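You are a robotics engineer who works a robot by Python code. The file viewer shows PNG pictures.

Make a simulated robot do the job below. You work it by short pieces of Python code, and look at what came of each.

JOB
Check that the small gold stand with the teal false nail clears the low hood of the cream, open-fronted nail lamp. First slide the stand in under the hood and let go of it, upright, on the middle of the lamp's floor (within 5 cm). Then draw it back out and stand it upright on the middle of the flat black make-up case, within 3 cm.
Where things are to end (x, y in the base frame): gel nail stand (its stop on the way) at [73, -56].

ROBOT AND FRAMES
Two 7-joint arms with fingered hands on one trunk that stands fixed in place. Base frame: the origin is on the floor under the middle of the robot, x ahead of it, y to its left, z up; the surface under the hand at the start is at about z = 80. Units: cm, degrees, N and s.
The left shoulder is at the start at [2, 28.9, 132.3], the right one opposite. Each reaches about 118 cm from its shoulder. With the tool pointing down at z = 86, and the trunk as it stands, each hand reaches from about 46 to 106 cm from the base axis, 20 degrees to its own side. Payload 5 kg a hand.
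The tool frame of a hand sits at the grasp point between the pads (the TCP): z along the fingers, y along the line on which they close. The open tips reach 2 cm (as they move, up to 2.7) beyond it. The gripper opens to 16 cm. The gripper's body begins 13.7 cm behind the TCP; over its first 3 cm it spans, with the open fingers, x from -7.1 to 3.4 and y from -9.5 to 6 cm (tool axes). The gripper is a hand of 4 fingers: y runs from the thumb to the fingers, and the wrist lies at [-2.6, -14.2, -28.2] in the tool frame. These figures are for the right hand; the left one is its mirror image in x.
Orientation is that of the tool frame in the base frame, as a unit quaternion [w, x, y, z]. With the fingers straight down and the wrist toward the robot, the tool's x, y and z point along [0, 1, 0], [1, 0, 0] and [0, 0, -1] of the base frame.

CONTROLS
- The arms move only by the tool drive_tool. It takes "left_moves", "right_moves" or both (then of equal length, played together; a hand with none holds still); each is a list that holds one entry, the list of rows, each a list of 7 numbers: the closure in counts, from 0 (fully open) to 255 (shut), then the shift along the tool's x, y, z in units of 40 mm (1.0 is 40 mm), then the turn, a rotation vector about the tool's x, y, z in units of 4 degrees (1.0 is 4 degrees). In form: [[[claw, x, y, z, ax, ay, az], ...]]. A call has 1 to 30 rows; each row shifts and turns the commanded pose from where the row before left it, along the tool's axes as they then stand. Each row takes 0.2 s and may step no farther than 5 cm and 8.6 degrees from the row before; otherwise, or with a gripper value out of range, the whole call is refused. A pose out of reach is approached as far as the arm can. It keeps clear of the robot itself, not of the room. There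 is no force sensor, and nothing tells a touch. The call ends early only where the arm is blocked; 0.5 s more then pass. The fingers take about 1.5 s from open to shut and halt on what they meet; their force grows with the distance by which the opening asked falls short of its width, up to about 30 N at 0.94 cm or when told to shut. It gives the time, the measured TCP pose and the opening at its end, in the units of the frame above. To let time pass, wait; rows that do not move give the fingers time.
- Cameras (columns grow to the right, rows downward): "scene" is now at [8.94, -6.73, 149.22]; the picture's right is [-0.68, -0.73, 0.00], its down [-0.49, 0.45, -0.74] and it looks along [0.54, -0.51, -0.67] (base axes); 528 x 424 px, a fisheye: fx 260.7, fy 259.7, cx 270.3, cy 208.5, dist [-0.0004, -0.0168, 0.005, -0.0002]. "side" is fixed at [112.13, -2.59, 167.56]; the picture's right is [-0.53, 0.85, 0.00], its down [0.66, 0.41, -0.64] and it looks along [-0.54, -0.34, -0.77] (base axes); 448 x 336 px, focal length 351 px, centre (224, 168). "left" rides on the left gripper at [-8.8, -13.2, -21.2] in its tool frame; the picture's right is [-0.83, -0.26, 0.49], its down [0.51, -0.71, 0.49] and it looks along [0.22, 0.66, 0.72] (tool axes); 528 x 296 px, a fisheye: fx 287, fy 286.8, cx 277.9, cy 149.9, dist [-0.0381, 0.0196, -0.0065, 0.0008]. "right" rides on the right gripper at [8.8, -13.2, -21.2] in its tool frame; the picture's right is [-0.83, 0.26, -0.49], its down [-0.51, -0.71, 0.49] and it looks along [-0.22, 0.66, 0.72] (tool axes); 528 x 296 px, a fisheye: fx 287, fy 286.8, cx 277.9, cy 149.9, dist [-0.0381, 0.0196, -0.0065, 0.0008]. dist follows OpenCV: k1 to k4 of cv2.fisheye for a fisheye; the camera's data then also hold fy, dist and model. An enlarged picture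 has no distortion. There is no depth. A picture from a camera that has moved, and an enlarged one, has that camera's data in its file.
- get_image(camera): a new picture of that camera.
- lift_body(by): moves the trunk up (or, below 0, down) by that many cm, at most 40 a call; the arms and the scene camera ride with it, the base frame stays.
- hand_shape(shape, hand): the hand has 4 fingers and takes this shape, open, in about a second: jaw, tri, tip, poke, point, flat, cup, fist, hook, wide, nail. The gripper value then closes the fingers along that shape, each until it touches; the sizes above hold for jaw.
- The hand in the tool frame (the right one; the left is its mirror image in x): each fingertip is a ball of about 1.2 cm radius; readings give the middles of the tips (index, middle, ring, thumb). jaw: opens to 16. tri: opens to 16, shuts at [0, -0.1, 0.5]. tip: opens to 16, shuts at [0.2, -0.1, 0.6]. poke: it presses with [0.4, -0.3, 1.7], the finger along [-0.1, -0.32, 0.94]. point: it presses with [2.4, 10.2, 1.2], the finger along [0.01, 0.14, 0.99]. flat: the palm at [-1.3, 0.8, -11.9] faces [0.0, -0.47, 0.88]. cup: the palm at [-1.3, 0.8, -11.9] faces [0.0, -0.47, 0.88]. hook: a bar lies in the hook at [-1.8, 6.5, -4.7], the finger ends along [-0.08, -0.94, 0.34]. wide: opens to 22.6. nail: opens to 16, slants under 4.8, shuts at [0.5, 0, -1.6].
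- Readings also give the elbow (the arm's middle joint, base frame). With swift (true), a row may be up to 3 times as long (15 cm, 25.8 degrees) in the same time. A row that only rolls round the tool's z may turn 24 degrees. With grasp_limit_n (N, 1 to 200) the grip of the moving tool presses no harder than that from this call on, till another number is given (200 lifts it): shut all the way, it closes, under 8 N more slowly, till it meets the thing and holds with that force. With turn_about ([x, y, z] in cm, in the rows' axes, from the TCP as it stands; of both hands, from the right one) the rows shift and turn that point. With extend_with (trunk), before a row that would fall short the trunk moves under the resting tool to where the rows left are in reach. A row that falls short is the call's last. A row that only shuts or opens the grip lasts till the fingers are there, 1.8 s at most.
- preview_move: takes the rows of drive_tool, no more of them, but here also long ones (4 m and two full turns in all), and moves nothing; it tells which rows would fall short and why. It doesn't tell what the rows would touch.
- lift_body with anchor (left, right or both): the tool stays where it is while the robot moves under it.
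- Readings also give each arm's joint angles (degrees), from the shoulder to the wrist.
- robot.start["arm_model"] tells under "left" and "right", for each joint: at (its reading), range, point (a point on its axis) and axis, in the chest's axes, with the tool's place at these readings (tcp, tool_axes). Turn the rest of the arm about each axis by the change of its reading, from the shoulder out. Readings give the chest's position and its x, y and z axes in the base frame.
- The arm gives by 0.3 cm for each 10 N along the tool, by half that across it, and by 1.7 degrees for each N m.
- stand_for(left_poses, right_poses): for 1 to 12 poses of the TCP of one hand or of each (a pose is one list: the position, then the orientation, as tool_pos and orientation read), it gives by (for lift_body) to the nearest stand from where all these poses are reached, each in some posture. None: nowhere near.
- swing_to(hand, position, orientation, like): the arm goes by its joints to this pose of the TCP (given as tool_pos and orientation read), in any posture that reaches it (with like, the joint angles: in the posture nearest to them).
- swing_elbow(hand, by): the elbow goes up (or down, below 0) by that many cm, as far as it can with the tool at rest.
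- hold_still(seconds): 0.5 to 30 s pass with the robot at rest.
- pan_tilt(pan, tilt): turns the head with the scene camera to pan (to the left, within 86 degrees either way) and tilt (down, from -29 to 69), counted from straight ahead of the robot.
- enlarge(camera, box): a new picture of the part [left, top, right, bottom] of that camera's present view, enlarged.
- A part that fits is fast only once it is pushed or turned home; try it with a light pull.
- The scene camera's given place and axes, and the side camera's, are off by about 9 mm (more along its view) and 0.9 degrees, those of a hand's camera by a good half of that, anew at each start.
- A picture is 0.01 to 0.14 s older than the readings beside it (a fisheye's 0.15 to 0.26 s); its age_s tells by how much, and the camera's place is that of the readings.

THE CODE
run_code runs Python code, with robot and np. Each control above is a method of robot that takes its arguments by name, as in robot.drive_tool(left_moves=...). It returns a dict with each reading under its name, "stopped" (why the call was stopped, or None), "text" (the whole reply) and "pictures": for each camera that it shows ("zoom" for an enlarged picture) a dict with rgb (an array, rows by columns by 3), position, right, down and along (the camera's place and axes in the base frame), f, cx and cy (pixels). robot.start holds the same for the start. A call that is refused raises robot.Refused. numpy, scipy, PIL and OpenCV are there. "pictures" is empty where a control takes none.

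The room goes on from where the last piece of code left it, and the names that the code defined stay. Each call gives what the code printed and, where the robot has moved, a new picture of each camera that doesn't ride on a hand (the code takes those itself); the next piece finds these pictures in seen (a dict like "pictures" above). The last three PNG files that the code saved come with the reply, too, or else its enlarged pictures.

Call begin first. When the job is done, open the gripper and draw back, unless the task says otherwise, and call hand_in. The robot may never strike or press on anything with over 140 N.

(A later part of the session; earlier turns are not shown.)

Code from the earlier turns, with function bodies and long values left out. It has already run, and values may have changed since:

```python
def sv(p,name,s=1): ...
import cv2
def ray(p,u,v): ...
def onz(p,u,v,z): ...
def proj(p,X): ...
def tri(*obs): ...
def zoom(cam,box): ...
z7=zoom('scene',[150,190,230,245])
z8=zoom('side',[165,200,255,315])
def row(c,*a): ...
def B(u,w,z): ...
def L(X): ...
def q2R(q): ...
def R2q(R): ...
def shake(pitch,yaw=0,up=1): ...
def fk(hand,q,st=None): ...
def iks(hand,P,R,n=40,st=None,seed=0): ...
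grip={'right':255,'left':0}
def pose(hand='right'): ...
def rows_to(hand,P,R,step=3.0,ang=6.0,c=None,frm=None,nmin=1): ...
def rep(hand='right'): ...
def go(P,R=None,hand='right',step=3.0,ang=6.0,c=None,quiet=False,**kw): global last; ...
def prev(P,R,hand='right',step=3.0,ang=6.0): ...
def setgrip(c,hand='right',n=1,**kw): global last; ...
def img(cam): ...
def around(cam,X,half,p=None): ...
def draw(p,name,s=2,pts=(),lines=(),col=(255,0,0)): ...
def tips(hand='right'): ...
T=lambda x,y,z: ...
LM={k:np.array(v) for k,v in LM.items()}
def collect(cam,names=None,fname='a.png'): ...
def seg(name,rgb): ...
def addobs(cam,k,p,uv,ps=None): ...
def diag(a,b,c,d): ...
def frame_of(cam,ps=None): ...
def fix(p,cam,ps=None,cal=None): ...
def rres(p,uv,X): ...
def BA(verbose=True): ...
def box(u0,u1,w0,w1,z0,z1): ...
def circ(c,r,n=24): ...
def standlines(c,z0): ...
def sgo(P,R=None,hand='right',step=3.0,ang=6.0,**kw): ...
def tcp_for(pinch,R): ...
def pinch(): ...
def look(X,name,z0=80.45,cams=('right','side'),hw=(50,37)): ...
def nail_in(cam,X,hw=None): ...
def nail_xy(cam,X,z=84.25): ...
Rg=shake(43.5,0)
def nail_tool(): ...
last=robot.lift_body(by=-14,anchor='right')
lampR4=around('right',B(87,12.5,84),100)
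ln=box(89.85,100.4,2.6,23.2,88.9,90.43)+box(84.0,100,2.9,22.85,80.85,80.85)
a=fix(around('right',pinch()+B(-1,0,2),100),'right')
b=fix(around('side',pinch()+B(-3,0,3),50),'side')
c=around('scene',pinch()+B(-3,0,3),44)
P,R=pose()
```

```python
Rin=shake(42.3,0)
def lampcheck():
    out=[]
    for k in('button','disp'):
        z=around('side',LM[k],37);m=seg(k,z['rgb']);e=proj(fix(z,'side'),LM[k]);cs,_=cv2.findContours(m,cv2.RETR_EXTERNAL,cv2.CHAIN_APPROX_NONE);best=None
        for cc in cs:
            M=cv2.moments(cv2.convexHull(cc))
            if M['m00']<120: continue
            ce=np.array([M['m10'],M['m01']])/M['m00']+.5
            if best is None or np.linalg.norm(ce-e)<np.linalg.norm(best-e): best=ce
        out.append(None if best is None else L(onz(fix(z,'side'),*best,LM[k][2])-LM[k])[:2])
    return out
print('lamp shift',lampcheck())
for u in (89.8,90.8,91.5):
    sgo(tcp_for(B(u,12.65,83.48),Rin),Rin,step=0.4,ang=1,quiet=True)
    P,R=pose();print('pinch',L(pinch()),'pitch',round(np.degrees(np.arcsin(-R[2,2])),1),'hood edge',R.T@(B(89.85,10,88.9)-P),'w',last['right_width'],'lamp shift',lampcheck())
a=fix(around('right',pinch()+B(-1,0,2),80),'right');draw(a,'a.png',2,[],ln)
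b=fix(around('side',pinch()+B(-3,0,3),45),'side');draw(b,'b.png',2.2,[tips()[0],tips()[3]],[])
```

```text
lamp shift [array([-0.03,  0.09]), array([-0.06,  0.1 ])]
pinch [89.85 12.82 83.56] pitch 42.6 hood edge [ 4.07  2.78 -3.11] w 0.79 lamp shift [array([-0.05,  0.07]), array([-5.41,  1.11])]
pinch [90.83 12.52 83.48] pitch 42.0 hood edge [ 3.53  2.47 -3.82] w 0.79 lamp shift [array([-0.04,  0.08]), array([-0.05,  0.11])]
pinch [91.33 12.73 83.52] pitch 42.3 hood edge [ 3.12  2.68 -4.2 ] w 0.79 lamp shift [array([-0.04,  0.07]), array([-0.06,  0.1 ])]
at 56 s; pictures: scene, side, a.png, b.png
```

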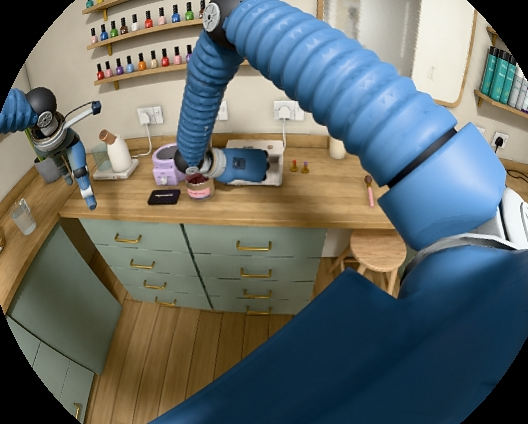

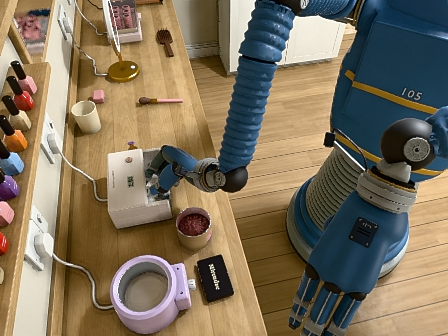

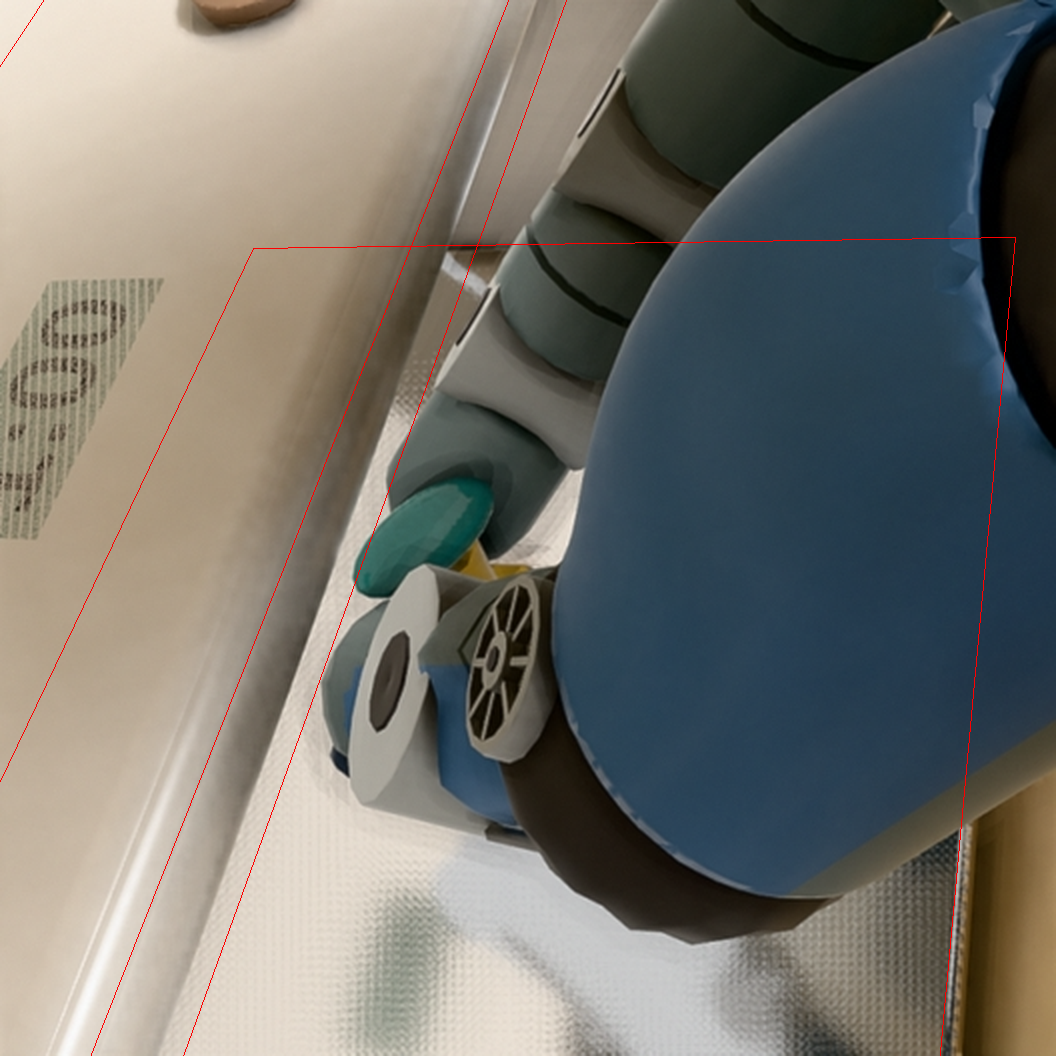

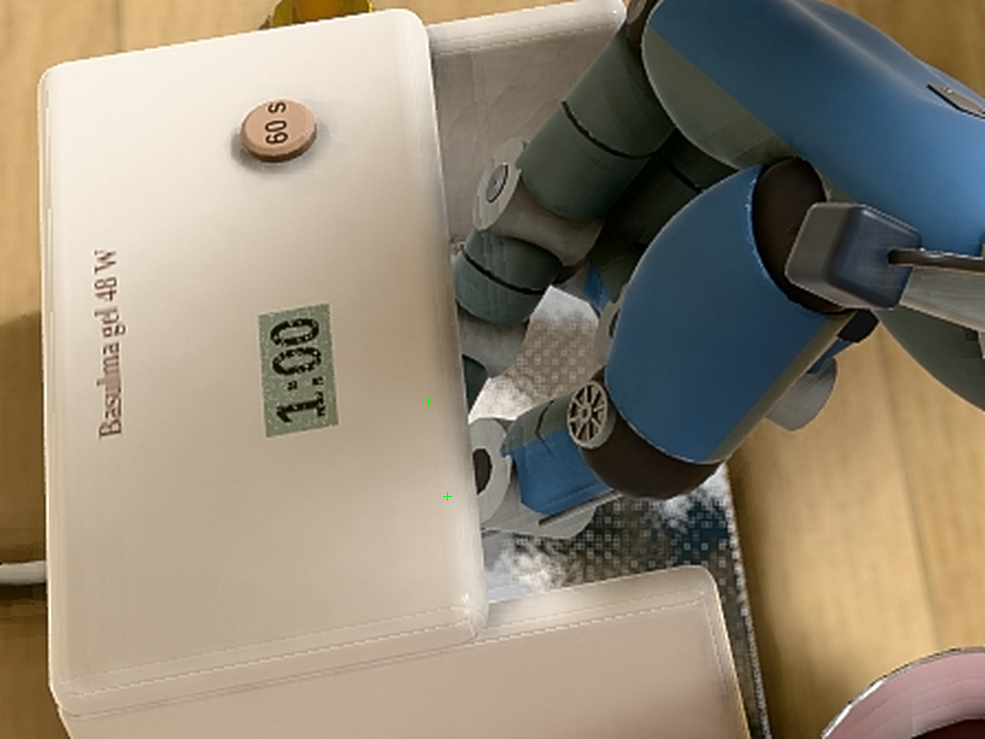

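```python
def rel(d,n=1,hand='right',c=None):
    global last
    if c is not None: grip[hand]=c
    R=pose(hand)[1];v=R.T@np.array(d,float)/n/4
    last=robot.drive_tool(**{hand+'_moves':[[[grip[hand]]+[float(t) for t in v]+[0,0,0]]*n]})
    if last['stopped']: print(last['text']);raise RuntimeError(last['stopped'])
def nail_px():
    z=zoom('right',[230,165,310,245]);m=seg('teal',z['rgb']);cs,_=cv2.findContours(m,cv2.RETR_EXTERNAL,cv2.CHAIN_APPROX_NONE)
    M=cv2.moments(cv2.convexHull(max(cs,key=cv2.contourArea)));return np.array([M['m10'],M['m01']])/M['m00'],z
print(L(pinch()),nail_px()[0])
for d in ((0.15,0,-0.15),(0.05,0,-0.12),(0,0,-0.1),(0,0,-0.1)):
    rel(B(*d));n,z=nail_px();print(L(pinch()),n,last['right_width'],last['right_fingertips'][0],last['right_fingertips'][3])
sv(z,'a.png',1.6)
```

```text
[91.33 12.73 83.52] [245.11 241.23]
[91.54 12.68 83.36] [243.58 241.12] 0.79 [0.29, 1.54, 0.71] [0.13, -1.83, 0.49]
[91.73 12.68 83.26] [243.37 241.23] 0.79 [0.29, 1.54, 0.71] [0.13, -1.83, 0.49]
[91.72 12.69 83.26] [240.96 239.74] 0.79 [0.29, 1.54, 0.71] [0.13, -1.83, 0.49]
[91.57 12.55 83.23] [240.61 238.8 ] 1.0 [0.38, 1.55, 0.55] [0.13, -1.83, 0.49]
at 59 s; pictures: scene, side, a.png
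```

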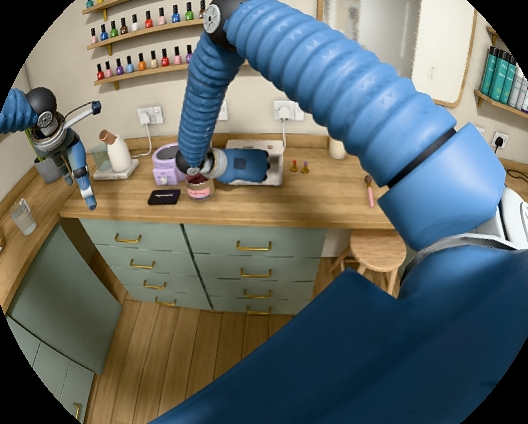

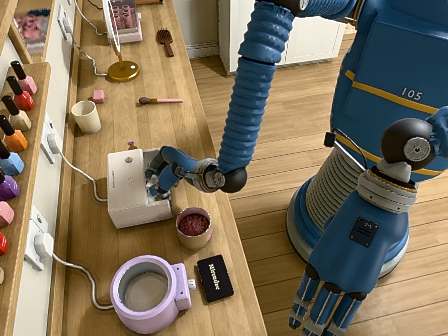

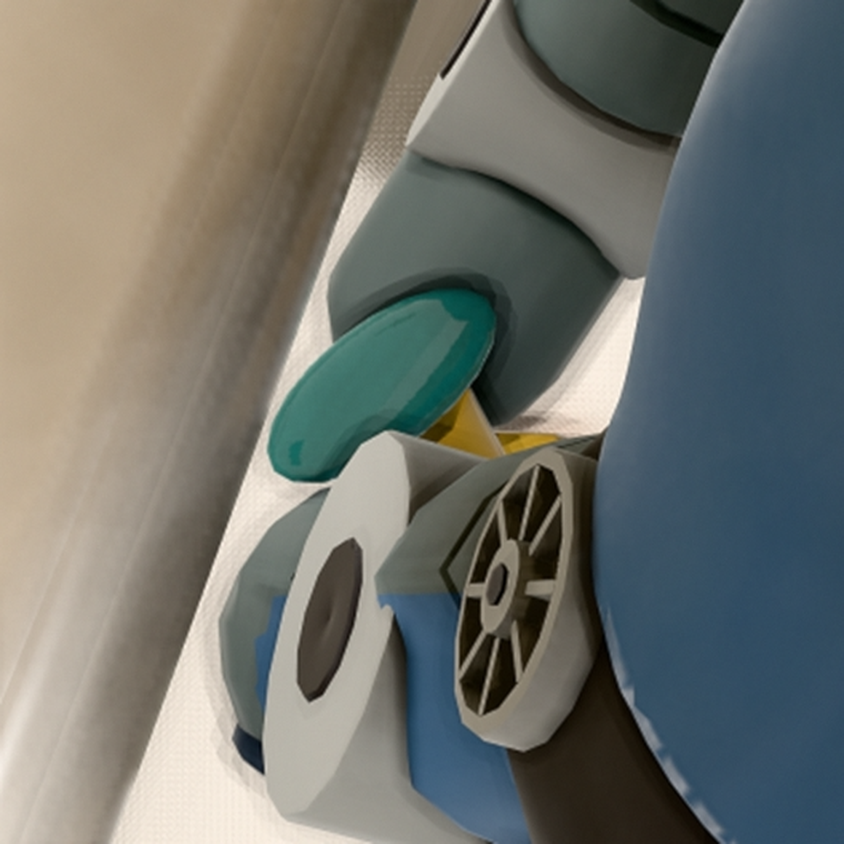

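```python
setgrip(232);setgrip(220);setgrip(205);setgrip(192)
print(L(pinch()))
n=nail_xy('right',pinch()+[0,0,1.5],84.65);print('nail',L(n),n)
a=fix(around('right',pinch()+B(0,0,0.5),55),'right');draw(a,'a.png',2,[tips()[0],tips()[3]],standlines(n,80.9))
print(lampcheck())
```

```text
width 1.42 [[0.32, 1.79, 0.7], [-1.52, -0.29, -9.28], [-4.51, -0.71, -10.38], [0.01, -2.03, 0.47]]
width 1.92 [[0.28, 2.27, 0.64], [-1.48, -0.64, -7.38], [-4.47, -1.1, -8.67], [0.13, -2.43, 0.53]]
width 2.78 [[0.17, 2.86, 0.66], [-1.52, -0.48, -7.36], [-4.47, -1.1, -8.67], [0.03, -3.01, 0.48]]
width 3.35 [[0.09, 3.11, 0.73], [-1.52, -0.48, -7.36], [-4.47, -1.1, -8.67], [-0.04, -3.39, 0.45]]
[91.63 12.6  83.08]
nail [91.58 12.58 84.65] [ 73.36 -56.25  84.65]
[array([-0.04,  0.07]), array([-5.9 ,  2.54])]
at 67 s; pictures: scene, side, a.png
```

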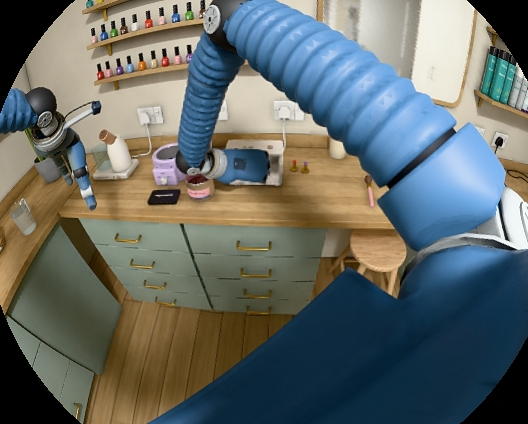

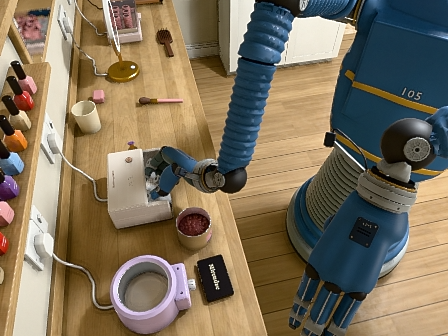

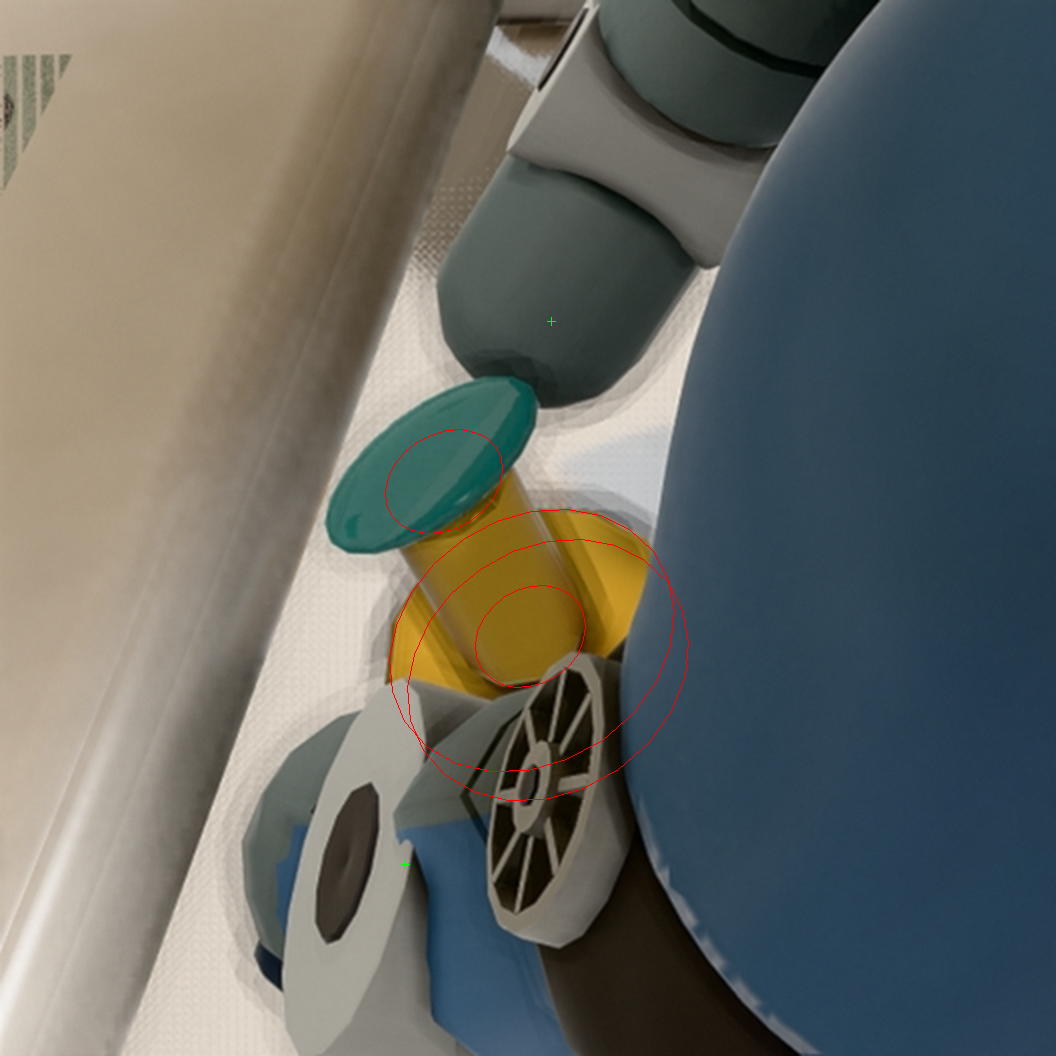

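```python
inlamp=n.copy()
rel(B(-3,0,0.7),4)
rel(B(-10,0,3),8)
last=robot.hold_still(seconds=3);rep()
n=nail_xy('right',inlamp,84.65);print('nail',L(n),n)
a=fix(around('right',B(90,12.6,84),70),'right');draw(a,'a.png',2,[],standlines(inlamp,80.9))
sv(around('scene',B(90,12.6,84),40),'b.png',1.7)
sv(around('side',B(90,12.6,84),50),'c.png',2)
```

```text
right L [78.18 12.72 87.07] base [ 64.03 -46.62  87.07] z [ 0.74  0.   -0.67] y [ 0.01 -1.    0.  ] w 3.36 q [126.1, -2.6, 9.0, 105.7, 106.5, 67.6, 40.7] stop None
nail [91.81 12.69 84.65] [ 73.6  -56.33  84.65]
at 73 s; pictures: scene, side, a.png, b.png, c.png
```

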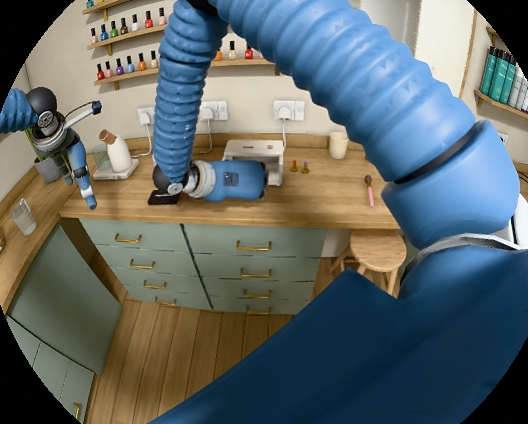

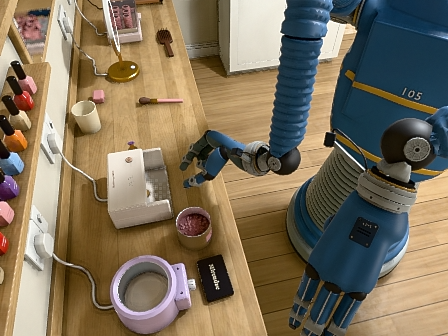

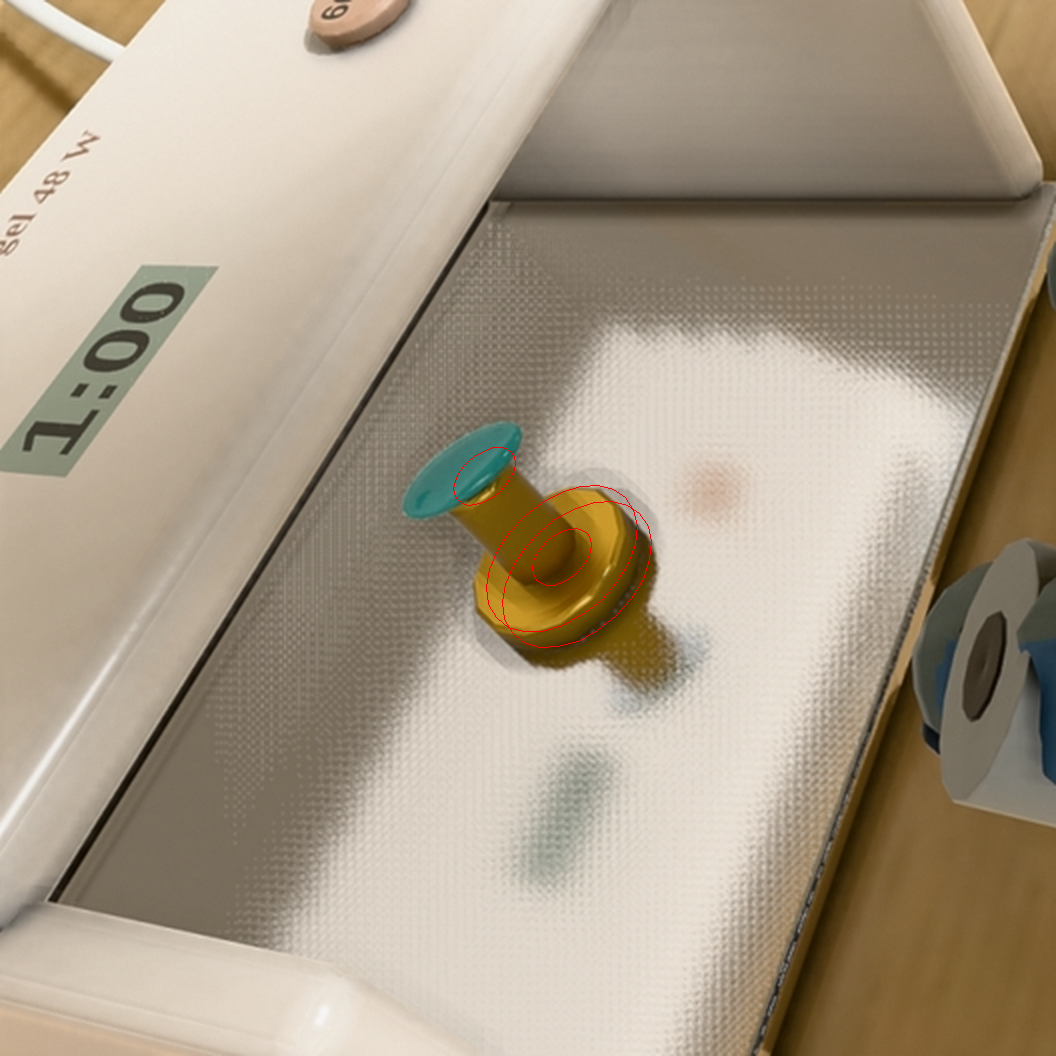

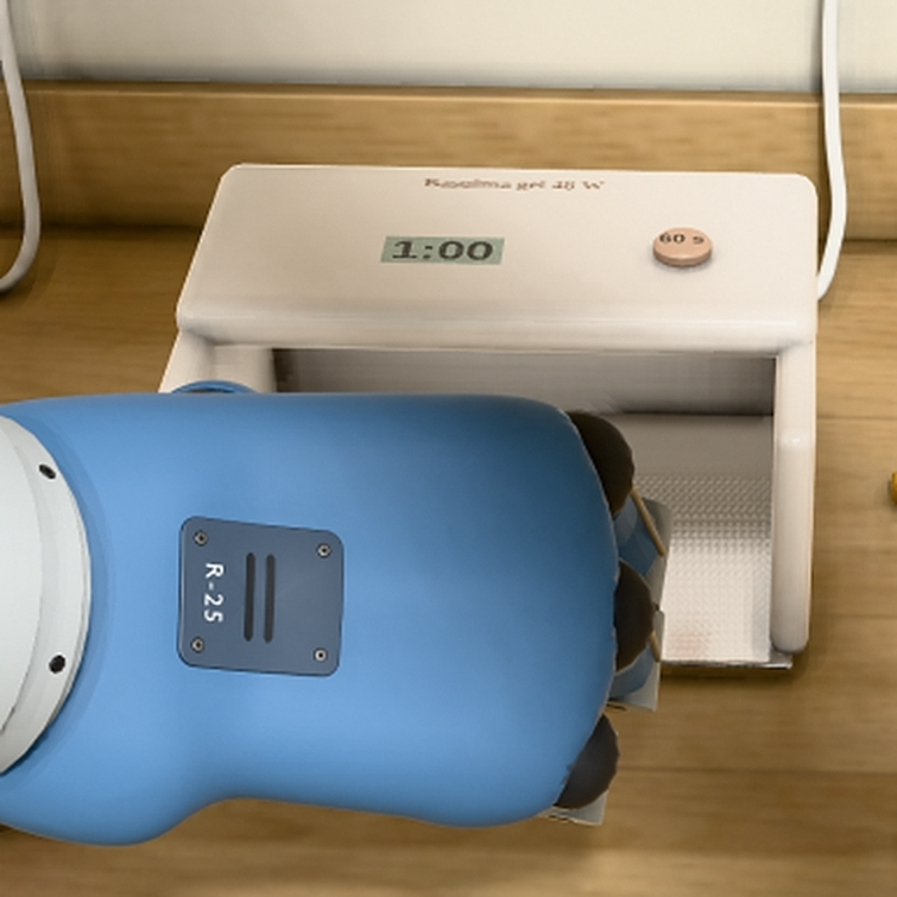

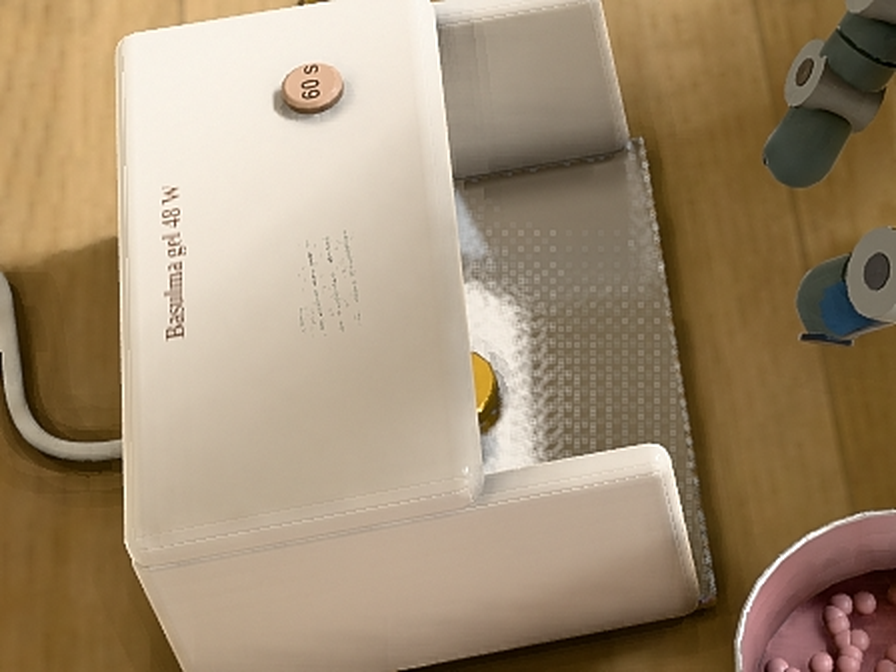

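```python
G=B(91.62,12.6,83.22)
sgo(tcp_for(G+B(-5,0,1.0),Rin),Rin,step=1.2,quiet=True)
for off in ((-2.5,0,0.5),(-1,0,0.15),(0,0,0)):
    n=nail_xy('right',inlamp,84.65);print('pinch',L(pinch()),'nail',None if n is None else L(n))
    if n is None or np.linalg.norm((n-G)[:2])>0.5: print('stand moved');break
    sgo(tcp_for(G+B(*off),Rin),Rin,step=0.5,ang=1,quiet=True)
n=nail_xy('right',inlamp,84.65);print('pinch',L(pinch()),'nail',L(n),'tips',L(tips()[0]),L(tips()[3]))
a=fix(around('right',pinch()+B(0,0,0.5),55),'right');draw(a,'a.png',2,[tips()[0],tips()[3]],standlines(n,80.9))
```

```text
pinch [86.56 12.56 84.11] nail [91.73 12.68 84.65]
pinch [89.16 12.63 83.81] nail [91.68 12.87 84.65]
pinch [90.57 12.37 83.43] nail [91.85 12.78 84.65]
pinch [91.62 12.82 83.33] nail [91.61 12.65 84.65] tips [91.73  9.66 83.16] [91.44 16.16 83.23]
at 79 s; pictures: scene, side, a.png
```

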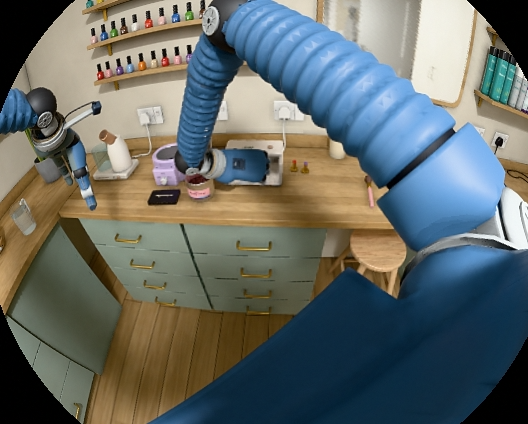

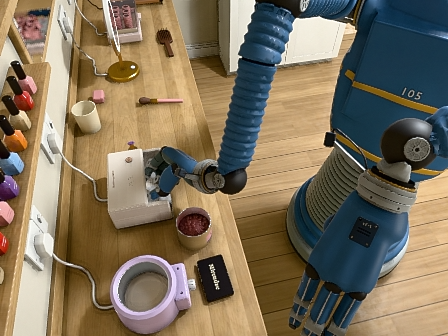

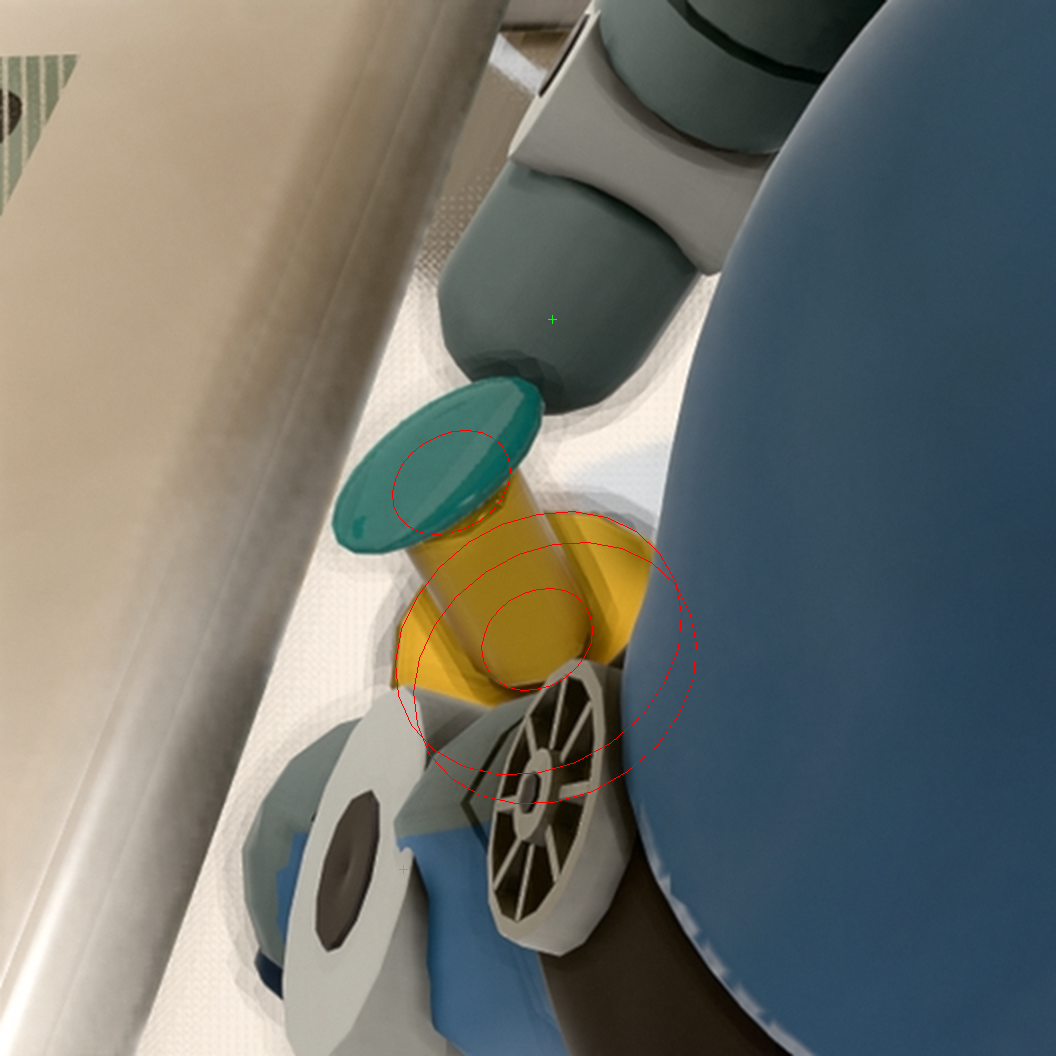

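```python
setgrip(210,grasp_limit_n=7);setgrip(222);setgrip(255,n=3)
g2=pinch();n0,z=nail_px();print('grasp',L(g2),n0,last['right_width'])
assert 0.6<last['right_width']<1.3
rel(B(-0.15,0,0.3),1)
rel(B(-2.5,0,0.5),5);print(L(pinch()),nail_px()[0],last['right_width'])
rel(B(-10,0,3.0),10);print(L(pinch()),nail_px()[0],last['right_width'])
a=fix(around('right',pinch()+B(4,0,0),100),'right');draw(a,'a.png',2,[],[])
b=fix(around('side',pinch(),37),'side');draw(b,'b.png',2.2,[],standlines(pinch(),pinch()[2]-2.35))
print(lampcheck())
```

```text
width 2.56 [[0.25, 2.66, 0.75], [-1.53, -0.51, -7.36], [-4.47, -1.1, -8.67], [-0.01, -2.83, 0.49]]
width 1.86 [[0.2, 2.29, 0.76], [-1.53, -0.51, -7.36], [-4.5, -1.04, -8.64], [0.01, -2.43, 0.55]]
width 0.99 [[0.34, 1.69, 0.69], [-1.51, -0.6, -8.59], [-4.49, -1.02, -9.85], [-0.05, -1.68, 0.49]]
grasp [91.62 12.84 83.31] [248.44 230.61] 0.99
[89.02 12.74 83.93] [249.86 230.51] 0.98
[79.02 12.78 86.94] [248.51 230.37] 0.98
[array([-0.03,  0.09]), array([-0.06,  0.08])]
at 88 s; pictures: scene, side, a.png, b.png
```

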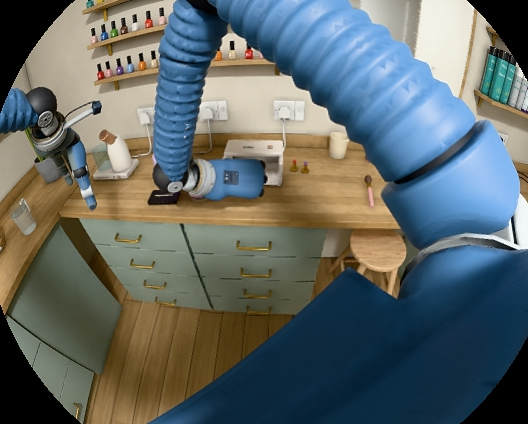

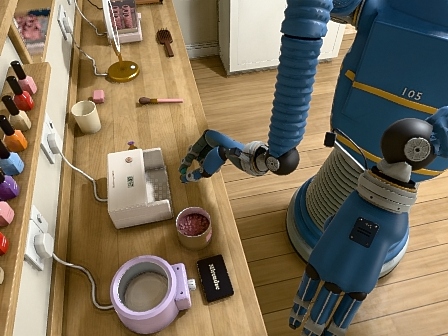

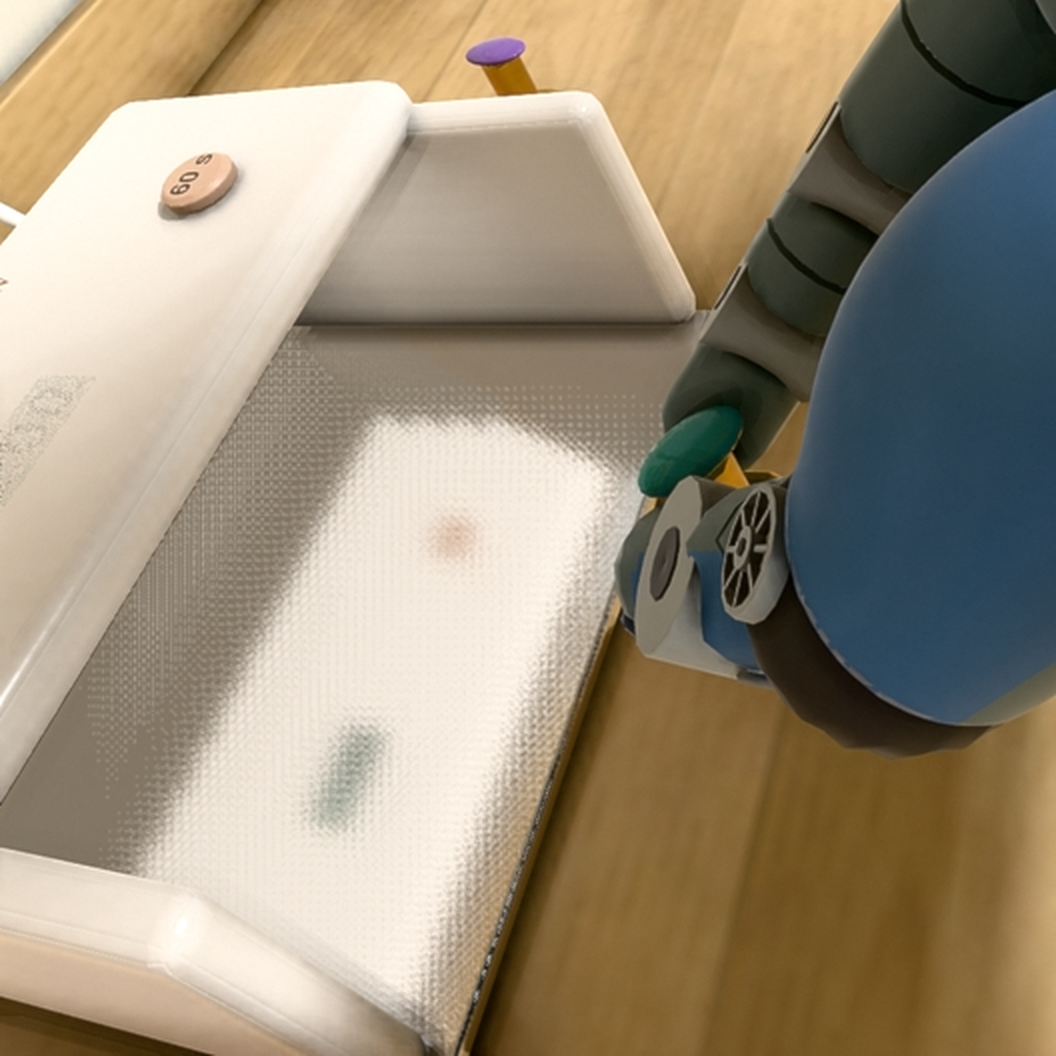

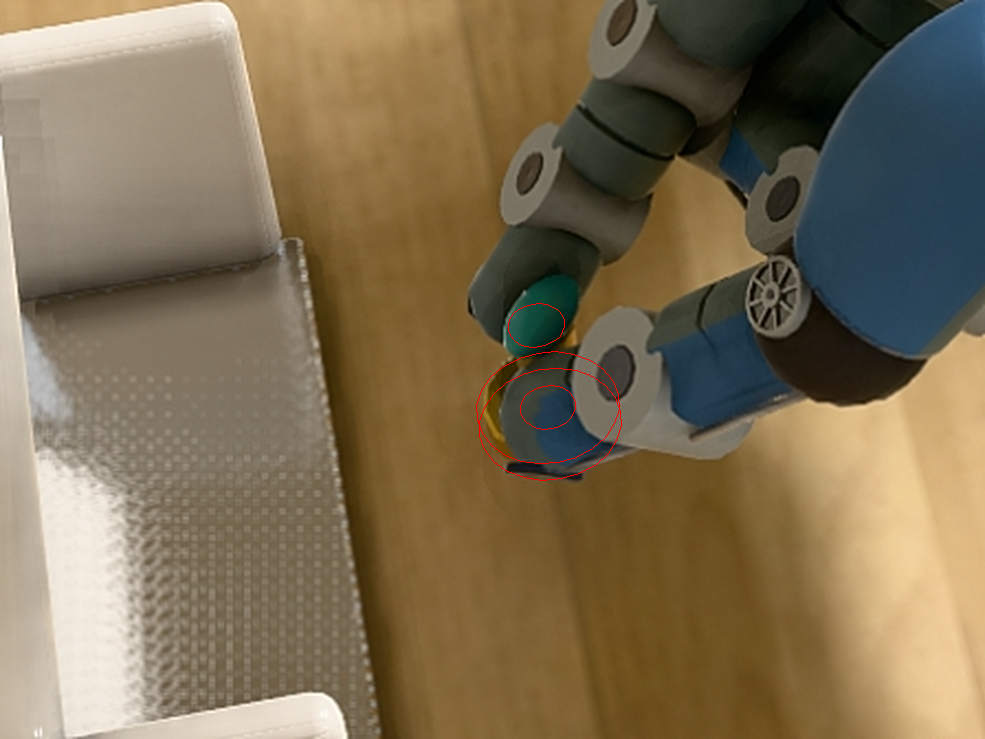

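```python
s7=fix(z7,'scene');s8=fix(z8,'side');cs_=[]
for k,(a_,b_) in {'c1':((160,457),(433,590)),'c2':((455,449),(373,356)),'c3':((418,588),(517,319)),'c4':((108,588),(588,548)),'knob':((275,370),(360,495)),'waxtop':((637,350),(352,127)),'screwL':((195,233),(282,543)),'screwR':((354,237),(261,401))}.items():
    X,e=tri((s7,a_[0]/1.7,a_[1]/1.7),(s8,b_[0]/2,b_[1]/2));print(k,L(X),e)
    if k[0]=='c': cs_.append(X)
CASE=np.mean(cs_,0);print('case',L(CASE),CASE)
Pl,Rl_=pose('left');prev([62,32,112],Rl_,'left')
for yaw in (10,20,30,40):
    Rc=shake(42.3,yaw);print(yaw,robot.stand_for(right_poses=[list(map(float,tcp_for(np.array([CASE[0],CASE[1],z_]),Rc)))+R2q(Rc) for z_ in (84,94)])['text'])
b=fix(around('side',CASE,45),'side');draw(b,'a.png',2,cs_+[CASE])
```

```text
c1 [78.8  48.94 81.78] [0.18, 0.18]
c2 [79.6  38.07 81.76] [0.03, 0.03]
c3 [72.9  37.51 81.32] [0.03, 0.03]
c4 [72.2  48.45 81.56] [0.05, 0.05]
knob [81.25 45.01 83.93] [0.04, 0.04]
waxtop [78.79 29.87 87.76] [0.03, 0.03]
screwL [84.44 47.97 87.98] [0.09, 0.09]
screwR [84.49 41.96 87.92] [0.06, 0.06]
case [75.87 43.24 81.6 ] [ 84.11 -23.52  81.6 ]
every row is in reach
left fingertips at the last pose, as now bent (base frame): [[70.9, 31.0, 111.5], [71.0, 34.0, 111.4], [71.1, 36.9, 112.0], [52.5, 32.1, 111.7]]
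10 by: None
20 by: 20.0
30 by: 10.0
40 by: 0.0
at 88 s; pictures: scene, side, a.png
```

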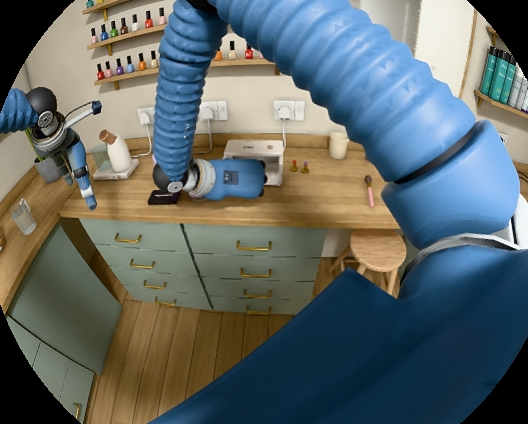

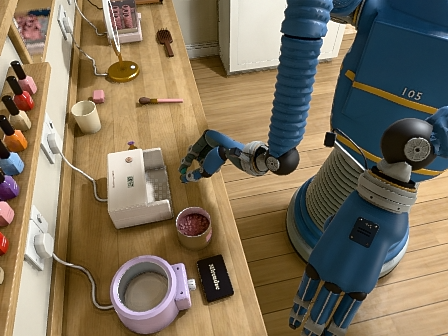

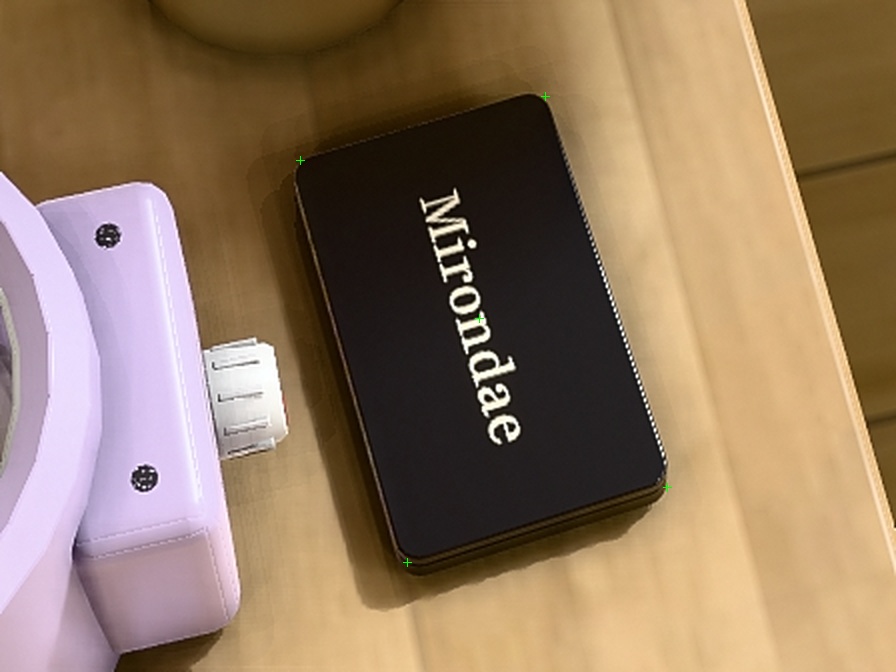

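```python
sgo([62,32,110],Rl_,hand='left',step=3.0)
sgo(tcp_for(B(75,13,96),Rin),Rin,step=1.8)
last=robot.lift_body(by=12,anchor='right');rep();print(last['left_tool_pos'],last['chest position'],nail_px()[0])
cc=fix(c,'scene');print('knuckle edge',L(onz(cc,711/1.8,505/1.8,90.5)))
for yaw in (25,30,35):
    Rc=shake(42.3,yaw);P1=tcp_for(B(75.9,43.5,95),Rc);P2=tcp_for(B(75.9,43.5,83.8),Rc)
    rows=rows_to('right',P1,Rc,3,6)+rows_to('right',P2,Rc,3,6,frm=(P1,Rc))
    print(yaw,len(rows),robot.preview_move(right_moves=[rows])['text'])
```

```text
left L [ 20.56  66.5  110.17] base [ 61.73  32.16 110.17] z [-0. -0. -1.] y [ 0.7   0.71 -0.  ] w 15.93 q [157.2, 50.6, 36.2, 119.5, 92.9, 55.5, -120.9] stop None
right L [74.58 12.9  96.04] base [ 61.63 -43.94  96.04] z [ 0.74  0.01 -0.67] y [ 0.01 -1.   -0.  ] w 0.98 q [137.2, -2.1, 12.8, 111.4, 110.7, 71.4, 36.3] stop None
right L [74.69 12.85 95.88] base [ 61.67 -44.05  95.88] z [ 0.74  0.   -0.68] y [ 0. -1. -0.] w 0.98 q [123.8, -5.0, 10.0, 107.4, 107.2, 66.5, 45.1] stop None
[61.75, 32.17, 122.01] [0.86, 0.27, 130.11] [246.03 228.16]
knuckle edge [79.97  6.46 90.5 ]
25 15 every row is in reach
right fingertips at the last pose, as now bent (base frame): [[83.9, -24.9, 84.1], [76.6, -20.0, 89.4], [74.0, -18.8, 87.9], [84.8, -21.6, 84.1]]
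30 15 every row is in reach
right fingertips at the last pose, as now bent (base frame): [[84.0, -24.9, 84.1], [76.3, -20.7, 89.4], [73.7, -19.7, 87.9], [84.7, -21.6, 84.1]]
35 15 every row is in reach
right fingertips at the last pose, as now bent (base frame): [[84.2, -25.0, 84.1], [76.2, -21.4, 89.4], [73.4, -20.6, 87.9], [84.5, -21.6, 84.1]]
at 96 s; pictures: scene, side, 354_zoom.png
```

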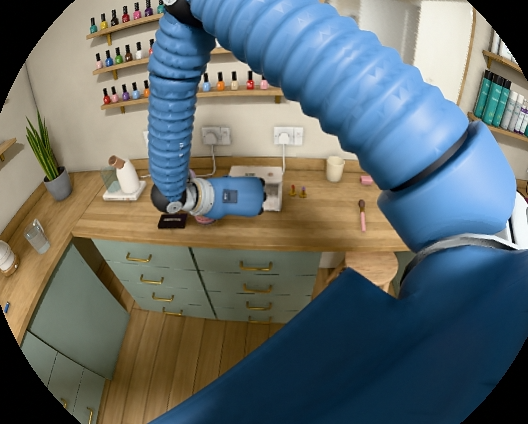

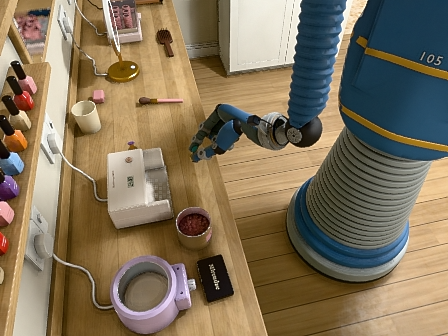

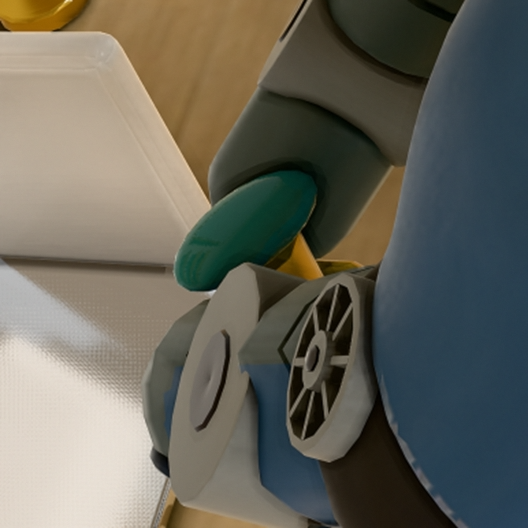

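```python
Rc=shake(42.3,25)
sgo(tcp_for(B(75.9,43.3,95),Rc),Rc,step=2.0,ang=4)
print(nail_px()[0])
collect('right',['txt'],'c.png')
sgo(tcp_for(B(75.9,43.3,88),Rc),Rc,step=1.2)
print(L(pinch()),nail_px()[0])
cl=[[cs_[i]*[1,1,0]+[0,0,81.7] for i in(0,1,2,3,0)],circ(B(78.8,29.9,87.76),4.8)]
a=fix(around('right',pinch()-[0,0,3],110),'right');draw(a,'a.png',2,[CASE],cl)
b=fix(around('side',CASE+B(-2,-4,4),65),'side');draw(b,'b.png',2.2,[CASE],cl)
```

```text
right L [75.34 43.04 95.51] base [ 83.59 -23.28  95.51] z [ 0.67  0.31 -0.67] y [ 0.42 -0.91  0.  ] w 0.9 q [111.8, -11.2, 21.6, 76.5, 95.8, 73.5, 22.6] stop None
[244.84 230.82]
right L [75.54 43.1  88.16] base [ 83.77 -23.38  88.16] z [ 0.67  0.31 -0.67] y [ 0.42 -0.91  0.  ] w 0.9 q [103.7, -12.2, 19.5, 71.2, 93.3, 72.3, 25.3] stop None
[75.96 43.35 87.92] [247.54 231.25]
at 102 s; pictures: scene, side, c.png, a.png, b.png
```

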